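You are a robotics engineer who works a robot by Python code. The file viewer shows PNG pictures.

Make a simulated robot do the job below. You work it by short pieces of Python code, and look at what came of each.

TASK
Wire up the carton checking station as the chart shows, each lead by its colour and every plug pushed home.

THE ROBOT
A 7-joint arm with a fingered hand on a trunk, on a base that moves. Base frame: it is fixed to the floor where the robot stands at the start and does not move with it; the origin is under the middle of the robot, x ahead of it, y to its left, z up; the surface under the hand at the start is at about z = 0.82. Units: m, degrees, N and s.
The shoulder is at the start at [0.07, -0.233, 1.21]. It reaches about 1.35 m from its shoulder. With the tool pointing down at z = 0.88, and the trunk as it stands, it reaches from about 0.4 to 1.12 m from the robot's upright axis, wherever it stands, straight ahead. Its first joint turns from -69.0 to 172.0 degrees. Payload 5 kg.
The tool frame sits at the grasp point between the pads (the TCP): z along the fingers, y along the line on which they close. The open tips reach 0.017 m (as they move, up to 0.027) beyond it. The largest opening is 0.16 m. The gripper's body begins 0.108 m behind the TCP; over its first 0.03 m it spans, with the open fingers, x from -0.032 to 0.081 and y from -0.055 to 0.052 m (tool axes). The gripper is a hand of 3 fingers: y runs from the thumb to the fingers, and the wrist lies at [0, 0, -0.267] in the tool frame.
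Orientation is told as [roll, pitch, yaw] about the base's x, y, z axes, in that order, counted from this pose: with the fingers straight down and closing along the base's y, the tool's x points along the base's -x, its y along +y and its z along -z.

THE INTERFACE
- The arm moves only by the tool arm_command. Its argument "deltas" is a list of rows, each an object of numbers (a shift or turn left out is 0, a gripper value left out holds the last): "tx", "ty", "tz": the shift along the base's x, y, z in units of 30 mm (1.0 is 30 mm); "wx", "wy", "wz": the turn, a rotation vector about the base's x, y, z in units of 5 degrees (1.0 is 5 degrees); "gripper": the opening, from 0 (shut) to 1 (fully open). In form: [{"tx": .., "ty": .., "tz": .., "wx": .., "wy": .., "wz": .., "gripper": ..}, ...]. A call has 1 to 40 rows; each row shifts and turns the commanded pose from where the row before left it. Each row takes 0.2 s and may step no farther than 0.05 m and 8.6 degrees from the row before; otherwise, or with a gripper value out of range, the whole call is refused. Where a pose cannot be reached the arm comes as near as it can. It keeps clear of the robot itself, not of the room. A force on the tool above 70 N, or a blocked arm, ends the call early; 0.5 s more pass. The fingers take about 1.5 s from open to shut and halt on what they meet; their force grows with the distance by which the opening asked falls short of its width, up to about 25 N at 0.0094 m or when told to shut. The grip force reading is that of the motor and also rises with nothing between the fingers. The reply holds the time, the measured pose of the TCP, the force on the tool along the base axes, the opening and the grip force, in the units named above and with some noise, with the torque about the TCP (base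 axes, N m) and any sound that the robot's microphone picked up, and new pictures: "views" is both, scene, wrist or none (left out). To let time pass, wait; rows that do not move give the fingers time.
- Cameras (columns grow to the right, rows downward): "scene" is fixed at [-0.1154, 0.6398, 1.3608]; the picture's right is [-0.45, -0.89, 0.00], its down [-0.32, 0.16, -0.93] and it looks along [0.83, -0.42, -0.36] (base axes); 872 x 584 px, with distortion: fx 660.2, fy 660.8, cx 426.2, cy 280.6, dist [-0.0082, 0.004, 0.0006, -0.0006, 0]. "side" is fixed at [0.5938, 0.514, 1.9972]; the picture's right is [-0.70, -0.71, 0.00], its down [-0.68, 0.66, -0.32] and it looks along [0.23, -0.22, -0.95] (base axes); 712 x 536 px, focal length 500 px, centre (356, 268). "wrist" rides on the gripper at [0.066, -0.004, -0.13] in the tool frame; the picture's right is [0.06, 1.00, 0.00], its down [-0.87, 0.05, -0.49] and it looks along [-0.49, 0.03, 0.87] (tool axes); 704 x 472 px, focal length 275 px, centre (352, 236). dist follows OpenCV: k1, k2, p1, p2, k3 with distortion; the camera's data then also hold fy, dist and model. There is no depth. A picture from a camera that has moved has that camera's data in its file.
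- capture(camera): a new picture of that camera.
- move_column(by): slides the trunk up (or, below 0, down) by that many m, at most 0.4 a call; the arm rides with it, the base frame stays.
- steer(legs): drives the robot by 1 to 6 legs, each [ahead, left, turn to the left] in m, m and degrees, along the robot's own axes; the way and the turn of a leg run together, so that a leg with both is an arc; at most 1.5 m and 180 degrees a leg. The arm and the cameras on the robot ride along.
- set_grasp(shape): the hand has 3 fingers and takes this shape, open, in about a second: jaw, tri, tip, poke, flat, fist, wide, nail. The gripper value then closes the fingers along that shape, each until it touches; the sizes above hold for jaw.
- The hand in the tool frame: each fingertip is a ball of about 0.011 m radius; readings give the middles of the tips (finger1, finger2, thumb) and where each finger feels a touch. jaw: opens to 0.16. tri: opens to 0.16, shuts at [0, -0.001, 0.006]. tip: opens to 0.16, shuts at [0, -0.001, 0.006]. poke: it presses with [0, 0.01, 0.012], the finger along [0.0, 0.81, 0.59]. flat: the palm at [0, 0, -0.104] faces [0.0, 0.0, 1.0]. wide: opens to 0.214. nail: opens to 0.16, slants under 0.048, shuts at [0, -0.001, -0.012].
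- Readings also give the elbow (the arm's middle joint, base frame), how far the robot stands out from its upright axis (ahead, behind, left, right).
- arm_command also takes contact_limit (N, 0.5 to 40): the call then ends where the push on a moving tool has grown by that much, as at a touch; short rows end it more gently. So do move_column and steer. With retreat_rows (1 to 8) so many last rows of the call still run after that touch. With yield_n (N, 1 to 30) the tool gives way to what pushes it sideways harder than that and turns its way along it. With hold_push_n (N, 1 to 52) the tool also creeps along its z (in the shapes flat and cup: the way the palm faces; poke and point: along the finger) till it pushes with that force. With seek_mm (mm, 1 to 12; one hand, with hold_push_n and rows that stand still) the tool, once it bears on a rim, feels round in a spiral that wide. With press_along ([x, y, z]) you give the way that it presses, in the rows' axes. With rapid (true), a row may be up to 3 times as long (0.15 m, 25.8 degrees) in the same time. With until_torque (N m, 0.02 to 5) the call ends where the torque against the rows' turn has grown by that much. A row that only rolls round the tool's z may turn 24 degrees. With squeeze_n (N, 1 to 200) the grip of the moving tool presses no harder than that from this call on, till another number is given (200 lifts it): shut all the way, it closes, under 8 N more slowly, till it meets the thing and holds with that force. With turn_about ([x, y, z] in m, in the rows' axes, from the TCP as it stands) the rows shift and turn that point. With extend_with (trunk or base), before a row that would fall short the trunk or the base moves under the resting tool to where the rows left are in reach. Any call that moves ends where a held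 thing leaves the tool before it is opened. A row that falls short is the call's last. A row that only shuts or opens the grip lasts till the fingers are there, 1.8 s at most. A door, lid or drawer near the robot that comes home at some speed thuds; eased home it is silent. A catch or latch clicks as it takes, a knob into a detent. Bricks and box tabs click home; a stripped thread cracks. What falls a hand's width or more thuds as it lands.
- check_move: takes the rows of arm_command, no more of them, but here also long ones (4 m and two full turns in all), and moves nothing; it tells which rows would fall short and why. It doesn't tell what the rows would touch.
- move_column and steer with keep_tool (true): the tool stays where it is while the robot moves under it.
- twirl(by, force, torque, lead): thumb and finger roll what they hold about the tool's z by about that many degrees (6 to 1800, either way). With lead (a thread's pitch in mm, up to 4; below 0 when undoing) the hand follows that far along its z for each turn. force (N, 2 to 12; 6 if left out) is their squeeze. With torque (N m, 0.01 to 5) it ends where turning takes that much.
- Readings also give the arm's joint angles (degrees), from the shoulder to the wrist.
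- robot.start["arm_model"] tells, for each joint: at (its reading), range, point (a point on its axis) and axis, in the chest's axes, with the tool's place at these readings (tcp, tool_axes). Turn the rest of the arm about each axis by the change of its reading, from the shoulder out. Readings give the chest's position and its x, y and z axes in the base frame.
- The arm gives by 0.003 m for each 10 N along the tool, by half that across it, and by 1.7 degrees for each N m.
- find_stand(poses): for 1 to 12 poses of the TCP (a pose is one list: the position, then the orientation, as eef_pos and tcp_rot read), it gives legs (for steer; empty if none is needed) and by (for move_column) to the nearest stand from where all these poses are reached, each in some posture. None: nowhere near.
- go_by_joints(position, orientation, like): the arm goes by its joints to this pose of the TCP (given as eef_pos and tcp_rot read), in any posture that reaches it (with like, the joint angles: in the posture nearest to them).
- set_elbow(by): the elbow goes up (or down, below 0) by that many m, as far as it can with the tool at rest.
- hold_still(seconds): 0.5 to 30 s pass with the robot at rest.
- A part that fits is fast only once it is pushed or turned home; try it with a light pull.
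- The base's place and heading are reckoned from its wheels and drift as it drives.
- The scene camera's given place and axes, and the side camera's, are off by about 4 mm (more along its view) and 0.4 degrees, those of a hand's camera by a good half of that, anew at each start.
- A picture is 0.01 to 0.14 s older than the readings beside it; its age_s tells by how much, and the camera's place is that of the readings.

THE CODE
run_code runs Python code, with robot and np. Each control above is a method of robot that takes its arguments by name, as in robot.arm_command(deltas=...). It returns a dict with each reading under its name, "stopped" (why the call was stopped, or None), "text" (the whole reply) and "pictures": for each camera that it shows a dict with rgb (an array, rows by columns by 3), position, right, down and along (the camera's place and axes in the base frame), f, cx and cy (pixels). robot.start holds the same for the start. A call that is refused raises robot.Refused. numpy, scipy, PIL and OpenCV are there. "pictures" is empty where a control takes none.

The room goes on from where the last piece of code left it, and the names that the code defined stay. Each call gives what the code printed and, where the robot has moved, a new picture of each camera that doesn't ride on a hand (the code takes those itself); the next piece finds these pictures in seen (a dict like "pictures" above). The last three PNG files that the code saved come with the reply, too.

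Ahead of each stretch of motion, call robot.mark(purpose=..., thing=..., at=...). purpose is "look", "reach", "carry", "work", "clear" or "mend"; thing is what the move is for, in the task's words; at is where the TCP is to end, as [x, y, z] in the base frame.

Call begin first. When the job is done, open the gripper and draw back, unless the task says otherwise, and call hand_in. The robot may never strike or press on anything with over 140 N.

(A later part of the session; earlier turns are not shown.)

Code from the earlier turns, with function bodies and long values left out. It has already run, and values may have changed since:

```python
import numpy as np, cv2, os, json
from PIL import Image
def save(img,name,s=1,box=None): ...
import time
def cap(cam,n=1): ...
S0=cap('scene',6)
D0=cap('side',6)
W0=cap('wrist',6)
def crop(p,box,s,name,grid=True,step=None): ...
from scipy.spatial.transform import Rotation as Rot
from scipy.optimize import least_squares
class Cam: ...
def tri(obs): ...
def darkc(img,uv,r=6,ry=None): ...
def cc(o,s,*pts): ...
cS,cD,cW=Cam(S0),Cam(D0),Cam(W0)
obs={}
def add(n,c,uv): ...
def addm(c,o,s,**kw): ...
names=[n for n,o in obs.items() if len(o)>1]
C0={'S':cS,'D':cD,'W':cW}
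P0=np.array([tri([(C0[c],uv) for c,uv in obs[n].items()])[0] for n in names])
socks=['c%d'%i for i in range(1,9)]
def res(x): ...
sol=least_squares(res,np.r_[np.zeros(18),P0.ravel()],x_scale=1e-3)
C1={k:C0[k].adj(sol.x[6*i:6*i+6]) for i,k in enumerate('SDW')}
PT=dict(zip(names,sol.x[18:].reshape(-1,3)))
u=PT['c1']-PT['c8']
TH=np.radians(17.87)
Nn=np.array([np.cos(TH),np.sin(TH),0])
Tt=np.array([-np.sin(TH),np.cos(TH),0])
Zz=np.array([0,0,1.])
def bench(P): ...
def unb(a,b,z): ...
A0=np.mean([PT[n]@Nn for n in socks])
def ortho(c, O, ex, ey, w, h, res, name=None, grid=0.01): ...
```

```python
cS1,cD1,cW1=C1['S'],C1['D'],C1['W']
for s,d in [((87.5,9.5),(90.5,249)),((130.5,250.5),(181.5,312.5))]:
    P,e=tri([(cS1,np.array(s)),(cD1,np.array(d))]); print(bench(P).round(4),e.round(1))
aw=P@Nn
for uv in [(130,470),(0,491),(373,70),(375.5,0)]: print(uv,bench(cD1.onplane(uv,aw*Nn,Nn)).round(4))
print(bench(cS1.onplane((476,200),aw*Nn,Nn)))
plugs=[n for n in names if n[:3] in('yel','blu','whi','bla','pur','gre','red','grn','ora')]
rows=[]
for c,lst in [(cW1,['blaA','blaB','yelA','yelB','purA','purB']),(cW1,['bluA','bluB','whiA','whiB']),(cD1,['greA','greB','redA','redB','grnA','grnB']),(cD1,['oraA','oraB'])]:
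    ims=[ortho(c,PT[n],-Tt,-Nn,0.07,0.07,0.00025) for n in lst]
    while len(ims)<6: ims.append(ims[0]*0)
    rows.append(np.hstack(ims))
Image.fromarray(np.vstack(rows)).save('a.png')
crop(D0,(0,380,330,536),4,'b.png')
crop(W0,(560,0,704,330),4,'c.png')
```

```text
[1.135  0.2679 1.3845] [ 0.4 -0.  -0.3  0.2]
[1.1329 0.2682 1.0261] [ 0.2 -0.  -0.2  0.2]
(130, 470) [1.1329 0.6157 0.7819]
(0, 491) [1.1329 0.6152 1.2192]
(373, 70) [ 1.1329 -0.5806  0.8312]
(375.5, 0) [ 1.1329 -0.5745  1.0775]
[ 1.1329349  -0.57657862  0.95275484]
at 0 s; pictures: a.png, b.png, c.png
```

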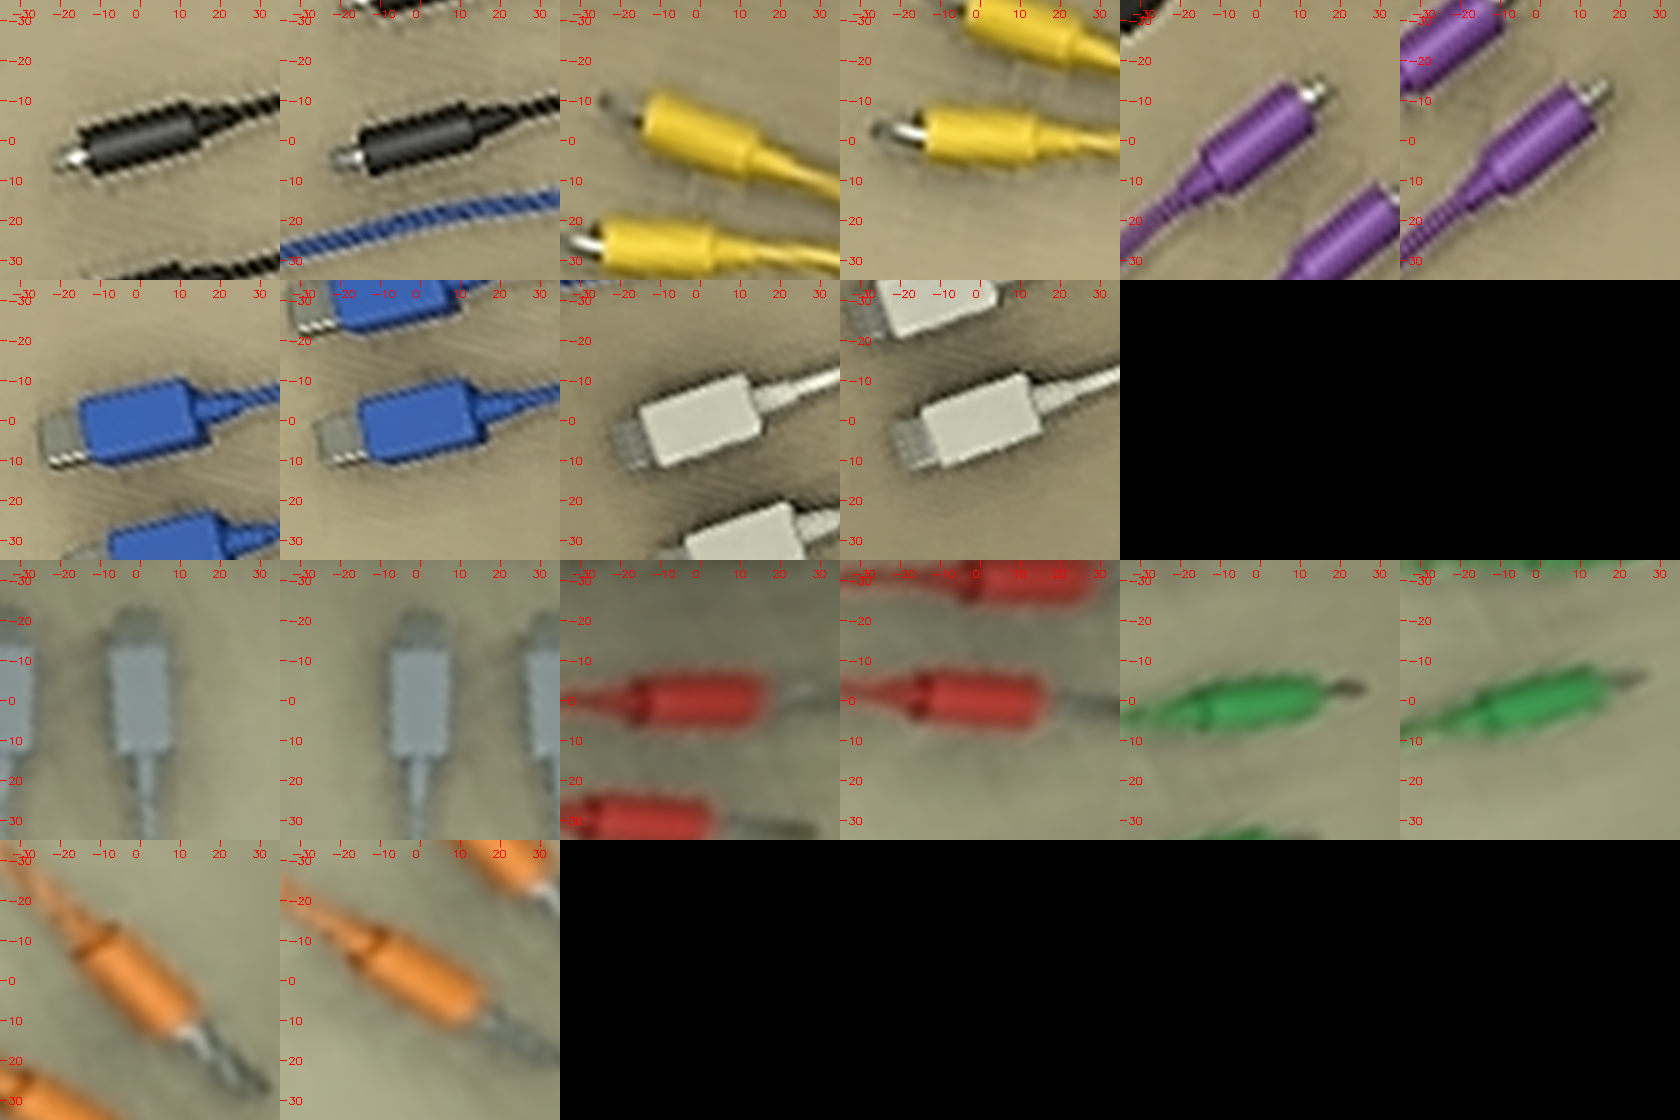

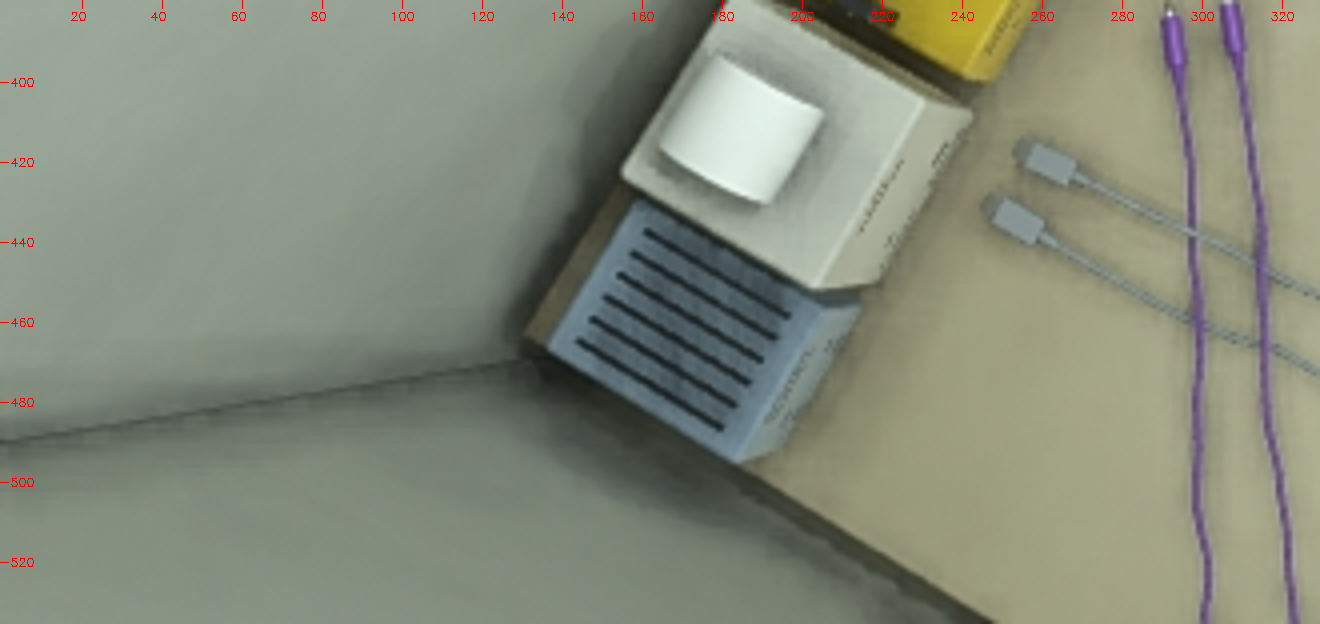

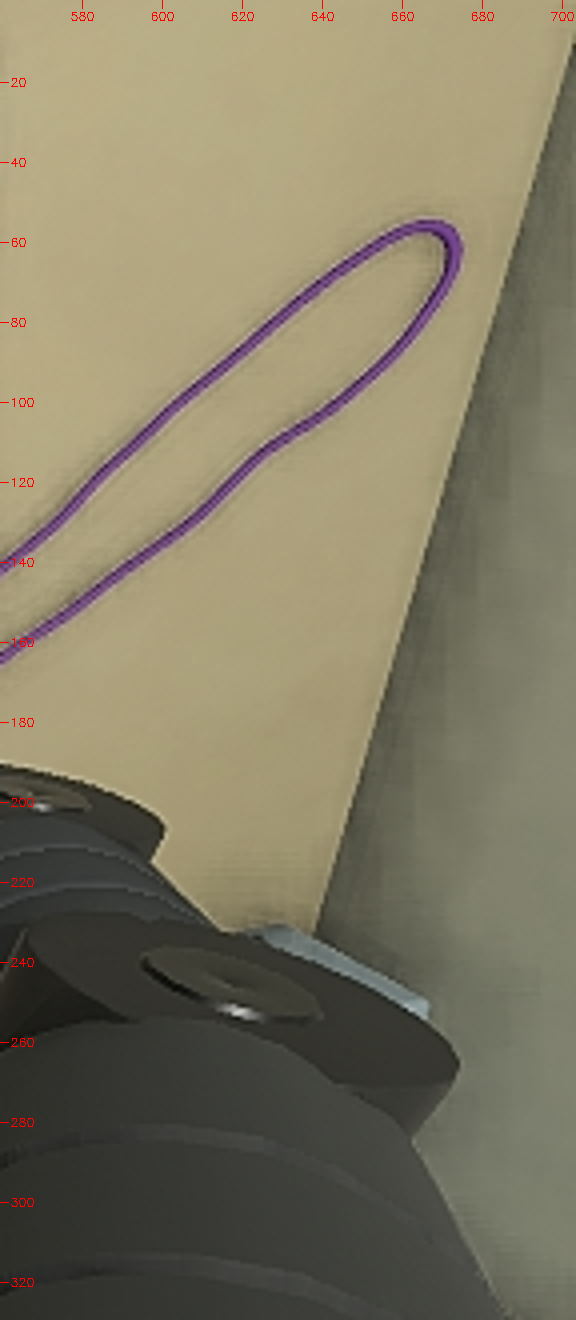

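```python
AM=robot.start['arm_model']
q_at=np.array(AM['at']); QL=np.array(AM['range']); AP=np.array(AM['point']); AX=np.array(AM['axis']); AX=AX/np.linalg.norm(AX,axis=1)[:,None]
tcp0=np.array(AM['tcp']); TA=np.array(AM['tool_axes']).T
U,_,Vt=np.linalg.svd(TA); TA=U@Vt
R0=np.diag([-1.,1,-1])
def rpy2R(r): return Rot.from_euler('xyz',r,degrees=True).as_matrix()@R0
def R2rpy(R): return Rot.from_matrix(R@R0.T).as_euler('xyz',degrees=True)
def rodr(a,t):
    K=np.array([[0,-a[2],a[1]],[a[2],0,-a[0]],[-a[1],a[0],0]]); return np.eye(3)+np.sin(t)*K+(1-np.cos(t))*K@K
def fk(q,cp,cR):
    R=cR.copy(); t=np.array(cp,float); pts=[];axs=[]
    for i in range(7):
        pts.append(R@AP[i]+t); axs.append(R@AX[i])
        Ri=rodr(AX[i],np.radians(q[i]-q_at[i])); t=t+R@(AP[i]-Ri@AP[i]); R=R@Ri
    return R@tcp0+t,R@TA,np.array(pts),np.array(axs)
cp=np.array(robot.start['chest position']); cR=np.array(robot.start['chest axes']).T
for M in (cR,cR.T): print(fk(q_at,cp,M)[0], R2rpy(fk(q_at,cp,M)[1]))
def ik(P,Rg,cp,cR,q0,it=80):
    q=np.array(q0,float)
    for k in range(it):
        p,R,pts,axs=fk(q,cp,cR)
        e=np.r_[P-p,0.3*Rot.from_matrix(Rg@R.T).as_rotvec()]
        if np.linalg.norm(e)<2e-4: return q,True
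        J=np.vstack([np.cross(axs,p-pts).T,0.3*axs.T]); free=np.ones(7,bool)
        for _ in range(3):
            Jf=J*free; dq=np.degrees(Jf.T@np.linalg.solve(Jf@Jf.T+1e-4*np.eye(6),e))
            bad=((q>=QL[:,1]-1e-6)&(dq>0))|((q<=QL[:,0]+1e-6)&(dq<0))
            if not bad.any(): break
            free&=~bad
        m=np.abs(dq).max(); 
        if m>15: dq*=15/m
        q=np.clip(q+dq,QL[:,0],QL[:,1])
    return q,False
def toolR(yaw,tilt,roll=0):
    # yaw: plug direction in bench frame; tilt: wrist leans back over the lead; roll about the plug axis (+: wrist leans right)
    return Rot.from_euler('z',yaw+np.degrees(TH),degrees=True).as_matrix()@Rot.from_euler('x',roll,degrees=True).as_matrix()@Rot.from_euler('y',-tilt,degrees=True).as_matrix()@R0
print(toolR(0,30).round(2), toolR(-17.87,0,20).round(2))
YAW=dict(blaA=104,blaB=102,yelA=72,yelB=87,purA=-50,purB=-52,bluA=101,bluB=101,whiA=108,whiB=107,greA=1,greB=0,redA=-90,redB=-93,grnA=-84,grnB=-77,oraA=-132,oraB=-121)
SB=dict(psA=0.564,psB=0.514,prP=0.4542,prD=0.4042,carton=0.3242,scan=0.2395,weigh=-0.2082,count=-0.3055,lamp=-0.4005,stop=-0.4903,**{'c%d'%i:0.1596-0.04*(i-1) for i in range(1,9)})
def poses(tilt):
    d={n:(PT[n]+[0,0,0.01],toolR(YAW[n],tilt)) for n in plugs}
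    for n,b in SB.items(): d[n]=(unb(0.95,b,0.862),toolR(0,tilt,{'psA':22,'psB':8,'stop':-8}.get(n,0)))
    return d
rng=np.random.default_rng(0)
def sols(P,R,cp,cR,n=12):
    out=[]
    for k in range(n):
        q0=q_at+rng.normal(0,25,7) ; q0[6]=rng.uniform(-170,170); q0=np.clip(q0,QL[:,0],QL[:,1])
        q,ok=ik(P,R,cp,cR,q0)
        if ok: out.append(q)
    return out
def stand(a,b,h,z=1.2087): return unb(a,b,z),Rot.from_euler('z',h+np.degrees(TH),degrees=True).as_matrix()
t0=time.time()
for st in [(0,0,-17.87),(0.17,0.15,0)]:
    c=stand(*st); print(st)
    for n,(P,R) in poses(30).items():
        s=sols(P,R,*c,n=8)
        if not s: print(' ',n,'none'); continue
        q=min(s,key=lambda q:np.sum(((q-QL.mean(1))/(QL[:,1]-QL[:,0]))**4)); print(' ',n,len(s),q.round(0),'elb',bench(fk(q,*c)[2][3]).round(2))
print(time.time()-t0)
```

```text
[0.58237568 0.2871148  1.17681991] [-0.00572601 -0.17761201  0.00570596]
[0.58262432 0.2870852  1.18138009] [-0.0630725  -0.65888781  0.00612458]
[[-0.82 -0.31  0.48]
 [-0.27  0.95  0.15]
 [-0.5   0.   -0.87]] [[-1.    0.    0.  ]
 [ 0.    0.94  0.34]
 [ 0.    0.34 -0.94]]
(0, 0, -17.87)
  yelA 8 [ 89.   1. -96.  72. -55.  11. -16.] elb [ 0.53 -0.39  1.2 ]
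  yelB 8 [  94.   -1. -105.   71.  -50.   23.  -25.] elb [ 0.54 -0.37  1.24]
  bluA 7 [  96.  -11. -103.   84.  -47.   18.  -17.] elb [ 0.55 -0.27  1.26]
  bluB 7 [  95.   -9. -102.   90.  -49.   14.  -15.] elb [ 0.55 -0.29  1.25]
  whiA 6 [  96.    2. -104.   98.  -48.   18.  -24.] elb [ 0.53 -0.39  1.26]
  whiB 7 [  94.    4. -101.  103.  -51.   14.  -22.] elb [ 0.52 -0.42  1.24]
  blaA 7 [ 91.  -5. -98.  75. -59.  22. -36.] elb [ 0.55 -0.33  1.21]
  blaB 8 [  92.   -3. -100.   84.  -54.   19.  -28.] elb [ 0.54 -0.35  1.23]
  purA none
  purB none
  greA none
  greB none
  redA 6 [ 103.   -7. -138.   51.  -78.   17.  126.] elb [ 0.54 -0.32  1.31]
  redB 5 [ 103.   -4. -133.   57.  -82.   13.  131.] elb [ 0.53 -0.35  1.31]
  grnA 6 [ 106.    5. -129.   74.  -79.    4.  132.] elb [ 0.5  -0.43  1.34]
  grnB 4 [ 110.    7. -131.   86.  -75.    1.  134.] elb [ 0.49 -0.45  1.38]
  oraA none
  oraB none
  psA none
  psB none
  prP none
  prD none
  carton none
  scan none
  weigh 8 [  96.   15. -104.   82.  -59.  -15.   48.] elb [ 0.48 -0.51  1.26]
  count 4 [  94.   22. -101.   82.  -58.  -15.   40.] elb [ 0.44 -0.57  1.24]
  lamp 7 [ 88.  28. -90.  79. -62. -17.  28.] elb [ 0.41 -0.62  1.19]
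  stop 4 [ 90.  31. -94.  76. -62. -19.  22.] elb [ 0.39 -0.64  1.21]
  c1 6 [  97.  -19. -106.   62.  -64.  -13.   64.] elb [ 0.55 -0.19  1.26]
  c2 6 [ 90. -13. -94.  64. -70. -24.  56.] elb [ 0.55 -0.25  1.21]
  c3 6 [  95.  -10. -102.   69.  -65.  -17.   61.] elb [ 0.55 -0.28  1.25]
  c4 6 [  96.   -7. -103.   72.  -64.  -16.   61.] elb [ 0.55 -0.31  1.26]
  c5 6 [  97.   -3. -105.   75.  -62.  -15.   60.] elb [ 0.54 -0.35  1.27]
  c6 6 [  96.    1. -103.   77.  -63.  -17.   57.] elb [ 0.53 -0.38  1.26]
  c7 8 [  96.    4. -103.   79.  -62.  -17.   56.] elb [ 0.52 -0.42  1.26]
  c8 7 [  98.    7. -106.   81.  -59.  -15.   55.] elb [ 0.51 -0.44  1.28]
(0.17, 0.15, 0)
  yelA 8 [  92.   47. -100.  116.  -52.   -0.   -4.] elb [ 0.65 -0.47  1.22]
  yelB 7 [ 87.  46. -93. 114. -58.   6. -18.] elb [ 0.65 -0.46  1.19]
  bluA 8 [  92.   26. -100.  126.  -51.   -2.   -3.] elb [ 0.75 -0.3   1.23]
  bluB 8 [  94.   26. -102.  130.  -50.   -5.   -0.] elb [ 0.75 -0.3   1.24]
  whiA 8 [  91.   41. -100.  136.  -54.    2.  -15.] elb [ 0.68 -0.43  1.21]
  whiB 8 [ 89.  43. -98. 140. -56.  -1. -12.] elb [ 0.67 -0.44  1.2 ]
  blaA 8 [  94.   37. -103.  120.  -51.    9.  -20.] elb [ 0.71 -0.39  1.24]
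  blaB 8 [ 91.  38. -99. 126. -53.   4. -15.] elb [ 0.7  -0.4   1.21]
  purA 4 [ 113.  -14. -124.   94.  -77.    7.  152.] elb [0.74 0.08 1.4 ]
  purB 4 [ 113.  -12. -123.   99.  -79.    6.  156.] elb [0.74 0.06 1.4 ]
  greA 5 [ 105.   -4. -112.   99.  -71.  -18.  103.] elb [ 0.78 -0.    1.34]
  greB 7 [ 108.  -10. -116.   96.  -67.  -14.  105.] elb [0.76 0.05 1.37]
  redA 4 [ 115.   42. -138.   98.  -81.   -5.  140.] elb [ 0.64 -0.44  1.37]
  redB 2 [ 119.   39. -145.  103.  -77.   -1.  147.] elb [ 0.64 -0.42  1.4 ]
  grnA 3 [ 121.   48. -144.  112.  -79.  -10.  141.] elb [ 0.59 -0.48  1.39]
  grnB 4 [ 122.   52. -143.  120.  -81.  -15.  139.] elb [ 0.56 -0.51  1.38]
  oraA none
  oraB none
  psA 7 [ 86.  -6. -91.  84. -66. -34.  89.] elb [0.79 0.02 1.17]
  psB 7 [  96.  -10. -101.   83.  -73.  -23.   94.] elb [0.78 0.05 1.26]
  prP 7 [ 106.  -12. -113.   87.  -69.  -12.   99.] elb [0.76 0.07 1.35]
  prD 3 [ 104.   -6. -111.   92.  -71.  -16.   98.] elb [0.78 0.01 1.34]
  carton 8 [ 107.    1. -115.  101.  -67.  -17.   99.] elb [ 0.78 -0.06  1.37]
  scan 7 [ 105.   11. -112.  107.  -70.  -21.   96.] elb [ 0.78 -0.15  1.34]
  weigh 5 [ 79.  62. -80. 117. -74. -28.  50.] elb [ 0.53 -0.56  1.16]
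  count 5 [ 84.  70. -86. 114. -66. -23.  38.] elb [ 0.46 -0.6   1.19]
  lamp 4 [  98.   76. -104.  109.  -58.  -16.   29.] elb [ 0.41 -0.62  1.23]
  stop 5 [  97.   78. -103.  104.  -59.  -19.   19.] elb [ 0.38 -0.63  1.22]
  c1 4 [ 113.   15. -124.  113.  -59.  -19.   95.] elb [ 0.75 -0.2   1.41]
  c2 7 [ 105.   24. -113.  115.  -68.  -24.   89.] elb [ 0.75 -0.28  1.34]
  c3 6 [ 103.   29. -111.  116.  -70.  -26.   85.] elb [ 0.73 -0.32  1.31]
  c4 6 [ 106.   32. -115.  118.  -66.  -25.   83.] elb [ 0.71 -0.35  1.33]
  c5 7 [ 108.   36. -119.  119.  -62.  -25.   79.] elb [ 0.69 -0.39  1.34]
  c6 7 [ 106.   42. -116.  119.  -64.  -25.   74.] elb [ 0.66 -0.43  1.32]
  c7 5 [ 100.   48. -108.  119.  -67.  -27.   68.] elb [ 0.63 -0.47  1.27]
  c8 7 [  94.   53. -100.  119.  -70.  -28.   62.] elb [ 0.6  -0.51  1.23]
24.081801414489746
at 0 s; pictures: none, as the robot has not moved
```

```python
def brodr(a,t):
    K=np.array([[0,-a[2],a[1]],[a[2],0,-a[0]],[-a[1],a[0],0]]); return np.eye(3)+np.sin(t)[:,None,None]*K+(1-np.cos(t))[:,None,None]*(K@K)
def bfk(q):
    N=len(q); R=np.tile(np.eye(3),(N,1,1)); t=np.zeros((N,3)); pts=[];axs=[]
    for i in range(7):
        pts.append(R@AP[i]+t); axs.append(R@AX[i])
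        Ri=brodr(AX[i],np.radians(q[:,i]-q_at[i])); t=t+np.einsum('nij,nj->ni',R,AP[i]-Ri@AP[i]); R=R@Ri
    return R@tcp0+t,R@TA,np.stack(pts,1),np.stack(axs,1)
def bik(P,Rg,q,it=50,mar=4):
    lo,hi=QL[:,0]+mar,QL[:,1]-mar; q=np.clip(q,lo,hi)
    for k in range(it):
        p,R,pts,axs=bfk(q)
        e=np.hstack([P-p,0.3*Rot.from_matrix(Rg@R.transpose(0,2,1)).as_rotvec()])
        J=np.concatenate([np.cross(axs,p[:,None]-pts),0.3*axs],2).transpose(0,2,1); free=np.ones_like(q)
        for _ in range(2):
            Jf=J*free[:,None]; dq=np.degrees(np.einsum('nij,ni->nj',Jf,np.linalg.solve(Jf@Jf.transpose(0,2,1)+1e-4*np.eye(6),e[...,None])[...,0]))
            free=free*~(((q>=hi-1e-6)&(dq>0))|((q<=lo+1e-6)&(dq<0)))
        dq*=np.minimum(1,20/(np.abs(dq).max(1)+1e-9))[:,None]
        q=np.clip(q+dq,lo,hi)
    return q,np.linalg.norm(e,axis=1)<1e-3,pts
def evalstand(st,PS,n=14,show=False):
    c,cR_=stand(*st); ks=list(PS)
    P=np.repeat([(PS[k][0]-c)@cR_ for k in ks],n,0); Rg=np.repeat([cR_.T@PS[k][1] for k in ks],n,0)
    q0=np.array([105,10,-110,90,-65,0,0.])+rng.normal(0,22,(len(P),7)); q0[:,6]=rng.uniform(-100,170,len(P))
    q,ok,pts=bik(P,Rg,q0,35)
    el=pts[:,3]@cR_.T+c; eb=el@Tt; out={}
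    good=ok&(el[:,2]>1.05)&(eb>-0.46)&(q[:,2]<0)
    for i,k in enumerate(ks):
        j=np.where(good[i*n:(i+1)*n])[0]+i*n
        out[k]=len(j)
        if show and len(j):
            jj=j[np.argsort(el[j,2])]
            print(k,len(j),q[jj[0]].round(0),bench(el[jj[0]]).round(2),'|',q[jj[-1]].round(0),bench(el[jj[-1]]).round(2))
        elif show: print(k,'none')
    return out
t0=time.time()
sub=['yelA','bluB','whiB','purA','greB','redA','grnB','oraA','oraB','psA','psB','prP','c1','c8','count','stop']
for tilt in (30,15):
  PS={k:v for k,v in poses(tilt).items() if k in sub}
  for a in (0.05,0.18):
    for b in (0.0,0.13,0.26):
        for h in (-25,0,25):
          for z in (1.21,1.36):
            o=evalstand((a,b,h,z),PS,10); print(tilt,a,b,h,z,[k for k,v in o.items() if v==0])
print(time.time()-t0)
print(bench(cW1.onz((480,18),0)),bench(cW1.onz((480,8),0)),bench(cW1.onz((570,1),0)))
```

```text
30 0.05 0.0 -25 1.21 ['purA', 'greB', 'oraA', 'oraB', 'psA', 'psB', 'prP', 'count', 'stop', 'c1']
30 0.05 0.0 -25 1.36 ['purA', 'greB', 'oraA', 'oraB', 'psA', 'psB', 'prP', 'count', 'stop', 'c1']
30 0.05 0.0 0 1.21 ['purA', 'greB', 'grnB', 'oraA', 'oraB', 'psA', 'psB', 'prP', 'count', 'stop']
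30 0.05 0.0 0 1.36 ['purA', 'greB', 'grnB', 'oraA', 'oraB', 'psA', 'psB', 'prP', 'count', 'stop']
30 0.05 0.0 25 1.21 ['redA', 'grnB', 'oraA', 'oraB', 'count', 'stop', 'c8']
30 0.05 0.0 25 1.36 ['grnB', 'oraA', 'oraB', 'count', 'stop']
30 0.05 0.13 -25 1.21 ['purA', 'greB', 'psA', 'psB', 'prP', 'stop']
30 0.05 0.13 -25 1.36 ['purA', 'greB', 'psA', 'psB', 'prP', 'stop']
30 0.05 0.13 0 1.21 ['oraA', 'oraB', 'count', 'stop']
30 0.05 0.13 0 1.36 ['oraA', 'oraB', 'count', 'stop']
30 0.05 0.13 25 1.21 ['redA', 'grnB', 'oraA', 'oraB', 'count', 'stop', 'c8']
30 0.05 0.13 25 1.36 ['grnB', 'oraA', 'oraB', 'count', 'stop']
30 0.05 0.26 -25 1.21 ['purA', 'greB', 'psA', 'psB', 'prP']
30 0.05 0.26 -25 1.36 ['purA', 'greB', 'psA', 'psB', 'prP']
30 0.05 0.26 0 1.21 ['oraA', 'oraB', 'stop']
30 0.05 0.26 0 1.36 []
30 0.05 0.26 25 1.21 ['redA']
30 0.05 0.26 25 1.36 ['oraA']
30 0.18 0.0 -25 1.21 ['purA', 'greB', 'psA', 'psB', 'prP', 'count', 'stop']
30 0.18 0.0 -25 1.36 ['purA', 'greB', 'psA', 'psB', 'prP', 'count', 'stop']
30 0.18 0.0 0 1.21 ['purA', 'greB', 'redA', 'grnB', 'oraA', 'oraB', 'psA', 'psB', 'prP', 'count', 'stop']
30 0.18 0.0 0 1.36 ['purA', 'greB', 'grnB', 'oraA', 'oraB', 'psA', 'psB', 'prP', 'count', 'stop']
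30 0.18 0.0 25 1.21 ['whiB', 'redA', 'grnB', 'oraA', 'oraB', 'count', 'stop', 'c8']
30 0.18 0.0 25 1.36 ['redA', 'grnB', 'oraA', 'oraB', 'count', 'stop', 'c8']
30 0.18 0.13 -25 1.21 ['purA', 'greB', 'oraA', 'oraB', 'psA', 'psB', 'prP', 'count', 'stop']
30 0.18 0.13 -25 1.36 ['purA', 'greB', 'oraA', 'oraB', 'psA', 'psB', 'prP', 'count', 'stop']
30 0.18 0.13 0 1.21 ['whiB', 'grnB', 'oraA', 'oraB', 'count', 'stop']
30 0.18 0.13 0 1.36 ['grnB', 'oraA', 'oraB', 'count', 'stop']
30 0.18 0.13 25 1.21 ['yelA', 'bluB', 'whiB', 'redA', 'grnB', 'oraB', 'count', 'stop', 'c8']
30 0.18 0.13 25 1.36 ['whiB', 'redA', 'grnB', 'oraA', 'oraB', 'count', 'stop', 'c8']
30 0.18 0.26 -25 1.21 ['purA', 'psA', 'psB', 'prP']
30 0.18 0.26 -25 1.36 ['purA', 'psB', 'prP']
30 0.18 0.26 0 1.21 ['whiB', 'grnB', 'oraA', 'oraB', 'count', 'stop']
30 0.18 0.26 0 1.36 ['oraA', 'oraB', 'count', 'stop']
30 0.18 0.26 25 1.21 ['bluB', 'whiB', 'oraA', 'stop']
30 0.18 0.26 25 1.36 ['whiB', 'redA', 'grnB']
15 0.05 0.0 -25 1.21 ['bluB', 'purA', 'greB', 'grnB', 'oraA', 'oraB', 'psA', 'psB', 'prP', 'stop', 'c1']
15 0.05 0.0 -25 1.36 ['bluB', 'purA', 'greB', 'grnB', 'oraA', 'oraB', 'psA', 'psB', 'prP', 'count', 'stop', 'c1']
15 0.05 0.0 0 1.21 ['purA', 'greB', 'redA', 'grnB', 'oraA', 'oraB', 'psA', 'psB', 'prP', 'count', 'stop']
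15 0.05 0.0 0 1.36 ['purA', 'greB', 'redA', 'grnB', 'oraA', 'oraB', 'psA', 'psB', 'prP', 'count', 'stop']
15 0.05 0.0 25 1.21 ['redA', 'grnB', 'oraA', 'oraB', 'count', 'stop']
15 0.05 0.0 25 1.36 ['redA', 'grnB', 'oraA', 'oraB', 'count', 'stop']
15 0.05 0.13 -25 1.21 ['purA', 'greB', 'grnB', 'oraA', 'oraB', 'psA', 'psB', 'prP']
15 0.05 0.13 -25 1.36 ['purA', 'greB', 'oraA', 'oraB', 'psA', 'psB', 'prP']
15 0.05 0.13 0 1.21 ['grnB', 'oraA', 'oraB', 'count', 'stop']
15 0.05 0.13 0 1.36 ['grnB', 'oraA', 'oraB', 'stop']
15 0.05 0.13 25 1.21 ['redA', 'grnB', 'oraA', 'oraB', 'count', 'stop']
15 0.05 0.13 25 1.36 ['grnB', 'oraA', 'oraB', 'count', 'stop']
15 0.05 0.26 -25 1.21 ['purA', 'greB', 'psA', 'psB', 'prP']
15 0.05 0.26 -25 1.36 ['purA', 'greB', 'psA', 'psB', 'prP']
15 0.05 0.26 0 1.21 []
15 0.05 0.26 0 1.36 []
15 0.05 0.26 25 1.21 ['whiB', 'redA']
15 0.05 0.26 25 1.36 []
15 0.18 0.0 -25 1.21 ['bluB', 'purA', 'greB', 'redA', 'grnB', 'oraA', 'oraB', 'psA', 'psB', 'prP', 'count', 'stop', 'c1']
15 0.18 0.0 -25 1.36 ['bluB', 'purA', 'greB', 'redA', 'grnB', 'oraA', 'oraB', 'psA', 'psB', 'prP', 'count', 'stop', 'c1']
15 0.18 0.0 0 1.21 ['greB', 'redA', 'grnB', 'oraA', 'oraB', 'psA', 'psB', 'prP', 'count', 'stop']
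15 0.18 0.0 0 1.36 ['greB', 'redA', 'grnB', 'oraA', 'oraB', 'psA', 'psB', 'prP', 'count', 'stop']
15 0.18 0.0 25 1.21 ['whiB', 'redA', 'grnB', 'oraA', 'oraB', 'count', 'stop', 'c8']
15 0.18 0.0 25 1.36 ['redA', 'grnB', 'oraA', 'oraB', 'count', 'stop', 'c8']
15 0.18 0.13 -25 1.21 ['purA', 'greB', 'grnB', 'oraA', 'oraB', 'psA', 'psB', 'prP', 'count', 'stop']
15 0.18 0.13 -25 1.36 ['purA', 'greB', 'grnB', 'oraA', 'oraB', 'psA', 'psB', 'prP', 'stop']
15 0.18 0.13 0 1.21 ['whiB', 'redA', 'grnB', 'oraA', 'oraB', 'count', 'stop']
15 0.18 0.13 0 1.36 ['redA', 'grnB', 'oraA', 'oraB', 'count', 'stop']
15 0.18 0.13 25 1.21 ['whiB', 'redA', 'grnB', 'oraA', 'oraB', 'count', 'stop', 'c8']
15 0.18 0.13 25 1.36 ['whiB', 'redA', 'grnB', 'oraB', 'count', 'stop', 'c8']
15 0.18 0.26 -25 1.21 ['greB', 'psA', 'psB', 'prP']
15 0.18 0.26 -25 1.36 ['greB', 'oraA', 'psA', 'psB', 'prP']
15 0.18 0.26 0 1.21 ['whiB', 'grnB', 'oraA', 'oraB', 'count', 'stop']
15 0.18 0.26 0 1.36 ['grnB', 'oraA', 'oraB', 'stop']
15 0.18 0.26 25 1.21 ['bluB', 'whiB', 'grnB', 'count', 'stop']
15 0.18 0.26 25 1.36 ['whiB', 'grnB', 'oraA', 'oraB', 'stop']
11.195663690567017
[0.50312578 0.62587193 0.        ] [0.47296687 0.6266808  0.        ] [0.53457858 0.94706786 0.        ]
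at 0 s; pictures: none, as the robot has not moved
```

```python
PS={k:v for k,v in poses(25).items() if k in sub}
R_=[]
for a in (-0.02,0.04,0.10):
    for b in (0.24,0.30,0.36):
        for h in (-8,2,12):
          for z in (1.21,1.3,1.4):
            o=evalstand((a,b,h,z),PS,24); v=sorted(o.items(),key=lambda kv:kv[1]); R_.append((sum(np.log(x+0.2) for _,x in v),a,b,h,z,v[:4]))
R_.sort(key=lambda r:-r[0])
for r in R_[:14]: print(r)
evalstand((0.04,0.30,2,1.3),poses(25),30,True)
PP=poses(25)
r=robot.find_stand(poses=[list(PP[k][0])+list(R2rpy(PP[k][1])) for k in ['yelA','whiB','purA','greB','redA','grnB','oraA','oraB','psA','prP','count','stop']])
print(r['text'])
```

```text
(np.float64(49.30053287310479), 0.04, 0.36, -8, 1.3, [('oraA', 14), ('oraB', 17), ('grnB', 18), ('whiB', 21)])
(np.float64(48.877016953668225), -0.02, 0.3, -8, 1.4, [('oraA', 14), ('redA', 15), ('oraB', 16), ('grnB', 19)])
(np.float64(48.701261000866644), -0.02, 0.3, -8, 1.3, [('oraA', 10), ('oraB', 15), ('grnB', 17), ('bluB', 21)])
(np.float64(48.69349253178621), -0.02, 0.24, -8, 1.3, [('grnB', 12), ('redA', 15), ('oraA', 16), ('oraB', 17)])
(np.float64(48.65898733175269), -0.02, 0.24, -8, 1.4, [('purA', 14), ('redA', 14), ('oraA', 15), ('oraB', 19)])
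(np.float64(48.60833857127684), -0.02, 0.3, 2, 1.3, [('oraA', 10), ('oraB', 17), ('grnB', 18), ('purA', 20)])
(np.float64(48.54466523836356), 0.04, 0.3, -8, 1.4, [('oraB', 13), ('oraA', 14), ('grnB', 16), ('purA', 19)])
(np.float64(48.53151836164992), -0.02, 0.24, -8, 1.21, [('oraA', 12), ('oraB', 14), ('redA', 16), ('grnB', 20)])
(np.float64(48.522946390766876), 0.04, 0.36, -8, 1.4, [('oraA', 12), ('oraB', 14), ('grnB', 16), ('redA', 19)])
(np.float64(48.51554881301615), 0.04, 0.3, -8, 1.3, [('oraA', 12), ('oraB', 14), ('redA', 16), ('grnB', 18)])
(np.float64(48.4962987283844), -0.02, 0.24, 2, 1.4, [('redA', 12), ('oraA', 12), ('oraB', 15), ('grnB', 20)])
(np.float64(48.48537974253075), 0.04, 0.3, 2, 1.4, [('oraA', 8), ('oraB', 14), ('purA', 20), ('grnB', 20)])
(np.float64(48.47462781349606), 0.04, 0.24, -8, 1.4, [('oraA', 12), ('oraB', 14), ('redA', 16), ('grnB', 19)])
(np.float64(48.46644130361295), -0.02, 0.24, 2, 1.3, [('oraA', 13), ('grnB', 14), ('oraB', 15), ('redA', 21)])
yelA 30 [ 63.  47. -63.  90. -75.  -4. -35.] [ 0.5  -0.31  1.13] | [ 110.   40. -143.   96.  -24.   18.  -10.] [ 0.55 -0.25  1.43]
yelB 30 [ 76.  49. -84.  91. -68.   8. -44.] [ 0.51 -0.31  1.21] | [ 110.   39. -143.   96.  -26.   24.  -24.] [ 0.56 -0.25  1.43]
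bluA 30 [ 63.  39. -70. 112. -79.  -5. -32.] [ 0.54 -0.24  1.11] | [ 113.   26. -143.  116.  -20.   10.  -15.] [ 0.61 -0.14  1.48]
bluB 28 [ 77.  42. -89. 118. -64.  -2. -27.] [ 0.55 -0.27  1.2 ] | [ 113.   27. -143.  120.  -20.    7.  -15.] [ 0.6  -0.15  1.48]
whiA 28 [ 71.  54. -82. 120. -70.   4. -43.] [ 0.47 -0.35  1.19] | [ 114.   42. -143.  121.  -30.   12.  -34.] [ 0.53 -0.27  1.45]
whiB 25 [ 71.  57. -84. 124. -69.   3. -41.] [ 0.45 -0.37  1.2 ] | [ 114.   45. -143.  125.  -31.    9.  -34.] [ 0.52 -0.3   1.44]
blaA 26 [ 79.  46. -90. 102. -67.   9. -46.] [ 0.54 -0.29  1.22] | [ 112.   33. -143.  105.  -25.   22.  -30.] [ 0.58 -0.2   1.45]
blaB 27 [ 73.  48. -82. 108. -70.   4. -42.] [ 0.52 -0.31  1.19] | [ 112.   36. -143.  111.  -25.   17.  -27.] [ 0.57 -0.22  1.45]
purA 26 [  97.    8. -117.   86.  -80.  -11.  130.] [0.67 0.04 1.35] | [ 110.   -3. -142.   89.  -57.    6.  140.] [0.64 0.14 1.47]
purB 25 [  98.   10. -119.   91.  -80.  -10.  135.] [0.67 0.02 1.36] | [ 106.    4. -133.   93.  -67.   -1.  140.] [0.66 0.08 1.44]
greA 29 [ 78.  17. -87.  88. -80. -35.  68.] [ 0.66 -0.04  1.19] | [ 112.   -0. -143.   94.  -38.   -6.   94.] [0.64 0.12 1.49]
greB 27 [ 79.  13. -89.  85. -80. -34.  71.] [0.66 0.   1.2 ] | [ 112.   -4. -142.   91.  -39.   -4.   96.] [0.64 0.15 1.48]
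redA 21 [  93.   48. -116.   62.  -78.  -11.  108.] [ 0.53 -0.31  1.31] | [ 104.   41. -143.   65.  -65.    5.  116.] [ 0.55 -0.27  1.38]
redB 19 [  95.   49. -118.   68.  -79.  -11.  115.] [ 0.52 -0.32  1.32] | [ 106.   43. -143.   71.  -67.    3.  122.] [ 0.54 -0.28  1.39]
grnA 23 [  95.   59. -114.   78.  -78.  -18.  107.] [ 0.45 -0.38  1.31] | [ 110.   52. -143.   81.  -65.   -5.  114.] [ 0.48 -0.34  1.4 ]
grnB 23 [  96.   64. -115.   88.  -77.  -21.  104.] [ 0.41 -0.41  1.32] | [ 112.   57. -143.   90.  -65.  -12.  110.] [ 0.44 -0.38  1.4 ]
oraA 13 [ 109.   54. -141.   84.  -80.    6.  159.] [ 0.47 -0.36  1.39] | [ 110.   53. -143.   84.  -79.    7.  159.] [ 0.47 -0.36  1.4 ]
oraB 17 [ 112.   58. -141.   95.  -80.   -1.  156.] [ 0.43 -0.38  1.39] | [ 113.   58. -143.   95.  -79.   -1.  156.] [ 0.44 -0.38  1.4 ]
psA 29 [ 64.   7. -65.  77. -67. -41.  52.] [0.63 0.05 1.08] | [ 110.   -7. -143.   83.  -19.   -3.  103.] [0.64 0.18 1.46]
psB 30 [ 78.   7. -84.  75. -73. -33.  64.] [0.66 0.06 1.19] | [ 109.   -7. -138.   82.  -36.   -0.   96.] [0.64 0.18 1.46]
prP 29 [ 79.   8. -86.  76. -80. -34.  66.] [0.67 0.05 1.2 ] | [ 112.   -8. -143.   84.  -38.    2.   96.] [0.63 0.19 1.48]
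prD 27 [ 79.  13. -86.  81. -80. -34.  65.] [ 0.66 -0.    1.2 ] | [ 112.   -3. -142.   87.  -39.   -1.   93.] [0.64 0.14 1.48]
carton 29 [ 78.  21. -85.  86. -79. -34.  63.] [ 0.65 -0.08  1.2 ] | [ 112.    5. -143.   92.  -38.   -4.   89.] [0.64 0.07 1.49]
scan 28 [ 77.  29. -82.  91. -78. -33.  58.] [ 0.62 -0.15  1.19] | [ 112.   13. -143.   96.  -38.   -7.   82.] [ 0.64 -0.02  1.49]
weigh 29 [ 71.  62. -76.  88. -64. -19.  21.] [ 0.42 -0.4   1.21] | [ 113.   53. -143.   91.  -36.   -3.   39.] [ 0.47 -0.35  1.41]
count 29 [ 57.  62. -53.  80. -69. -21.   7.] [ 0.38 -0.4   1.16] | [ 113.   58. -143.   85.  -36.    3.   31.] [ 0.43 -0.38  1.4 ]
lamp 30 [ 69.  67. -72.  72. -61.  -9.   2.] [ 0.37 -0.42  1.22] | [ 111.   61. -143.   76.  -35.    9.   23.] [ 0.41 -0.4   1.38]
stop 29 [ 70.  67. -74.  65. -59. -12.  -7.] [ 0.37 -0.42  1.23] | [ 109.   61. -142.   70.  -37.    7.   15.] [ 0.41 -0.4   1.37]
c1 28 [ 72.  35. -76.  93. -79. -35.  52.] [ 0.58 -0.21  1.17] | [ 112.   22. -143.   98.  -38.   -9.   75.] [ 0.62 -0.1   1.48]
c2 29 [ 69.  38. -71.  94. -80. -35.  48.] [ 0.56 -0.24  1.15] | [ 113.   26. -143.   99.  -37.   -9.   72.] [ 0.61 -0.13  1.47]
c3 29 [ 78.  43. -85.  95. -71. -28.  48.] [ 0.55 -0.27  1.21] | [ 113.   29. -143.   99.  -37.   -9.   68.] [ 0.59 -0.17  1.47]
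c4 27 [ 64.  44. -63.  94. -80. -35.  40.] [ 0.52 -0.28  1.13] | [ 109.   37. -136.   98.  -42.  -11.   61.] [ 0.57 -0.23  1.43]
c5 29 [ 69.  48. -71.  94. -74. -30.  39.] [ 0.51 -0.31  1.17] | [ 113.   37. -143.   98.  -37.   -9.   60.] [ 0.56 -0.24  1.45]
c6 29 [ 70.  51. -73.  94. -71. -28.  35.] [ 0.49 -0.33  1.18] | [ 113.   41. -143.   98.  -37.   -8.   56.] [ 0.54 -0.26  1.45]
c7 30 [ 59.  51. -56.  92. -77. -32.  28.] [ 0.46 -0.34  1.13] | [ 113.   44. -143.   97.  -37.   -7.   52.] [ 0.52 -0.29  1.44]
c8 28 [ 68.  56. -70.  91. -69. -25.  28.] [ 0.45 -0.37  1.19] | [ 113.   47. -143.   95.  -36.   -6.   48.] [ 0.5  -0.31  1.43]
legs: [[0.075, 0.225, 0.0]]
by: 0.0
at 0 s; pictures: scene, side
```

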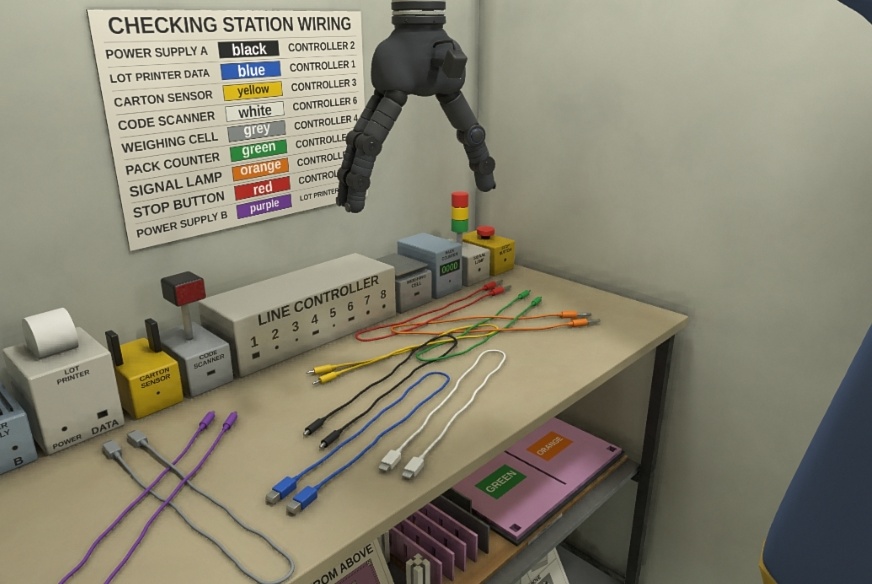

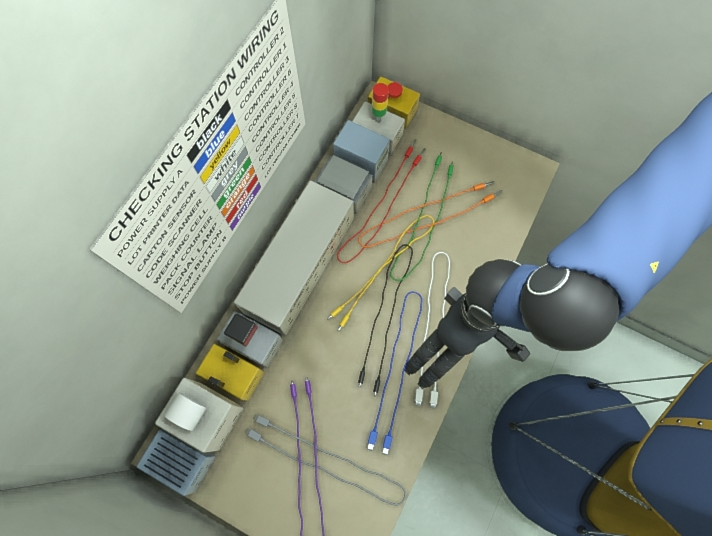

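```python
LOG=[]
def brief(r):
    print('t',r['t'],'pos',r['eef_pos'],'rot',r['tcp_rot'],'F',r['wrist_force'],'open',r['opening'],'grip',r['finger_force'],'stop',r['stopped'])
robot.mark(purpose='reach',thing='purple lead plug',at=[0.738,0.52,0.835])
r=robot.set_grasp(shape='nail'); print(r['text'])
r=robot.steer(legs=[[-0.048,0.276,11.9]],keep_tool=True); print(r['text']); LAST=r
W1=cap('wrist',3); save(W1['rgb'],'a.png',2)
```

```text
t: 0.9
eef_pos: [0.5883, 0.2871, 1.1741]
tcp_rot: [0.1, 0.1, 0.0]
wrist_force: [-0.3, -0.9, 0.6]
ft_torque: [0.03, -0.01, 0.01]
opening: 0.1597
finger_force: 0.1
shape: nail
fingertips: [[0.0149, 0.0895, 0.007], [-0.0149, 0.0899, 0.0071], [0.0004, -0.0926, 0.0047]]
joint angles: [126.1, -5.2, -92.3, 90.3, -83.7, 35.8, 96.9]
elbow: [0.5187, -0.1441, 1.5364]
trunk travel left (down, up): [-0.6, 0.34]
robot x, y, heading: [0.0029, -0.0001, 0.2]
stands out: [0.645, 0.28, 0.389, 0.309]
chest position: [0.0053, -0.0012, 1.2087]
chest axes: [[1.0, 0.0, -0.0042], [0.0, 1.0, 0.0005], [0.0042, -0.0005, 1.0]]
t: 7.2
eef_pos: [0.586, 0.2857, 1.1741]
tcp_rot: [0.1, -0.1, 0.1]
wrist_force: [0.7, -0.2, -0.3]
ft_torque: [-0.02, 0.0, -0.03]
opening: 0.1598
finger_force: 0.1
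shape: nail
fingertips: [[0.0156, 0.0902, 0.0059], [-0.015, 0.0899, 0.0057], [0.0004, -0.0926, 0.0047]]
joint angles: [132.5, 32.1, -106.1, 112.3, -83.8, 35.3, 89.0]
elbow: [0.4585, -0.1315, 1.5378]
trunk travel left (down, up): [-0.6, 0.34]
robot x, y, heading: [-0.078, 0.2673, 11.7]
stands out: [0.712, 0.28, 0.28, 0.593]
chest position: [-0.0712, 0.2632, 1.2097]
chest axes: [[0.9781, 0.208, -0.0041], [-0.208, 0.9781, 0.0032], [0.0047, -0.0023, 1.0]]
at 7 s; pictures: scene, side, a.png
```

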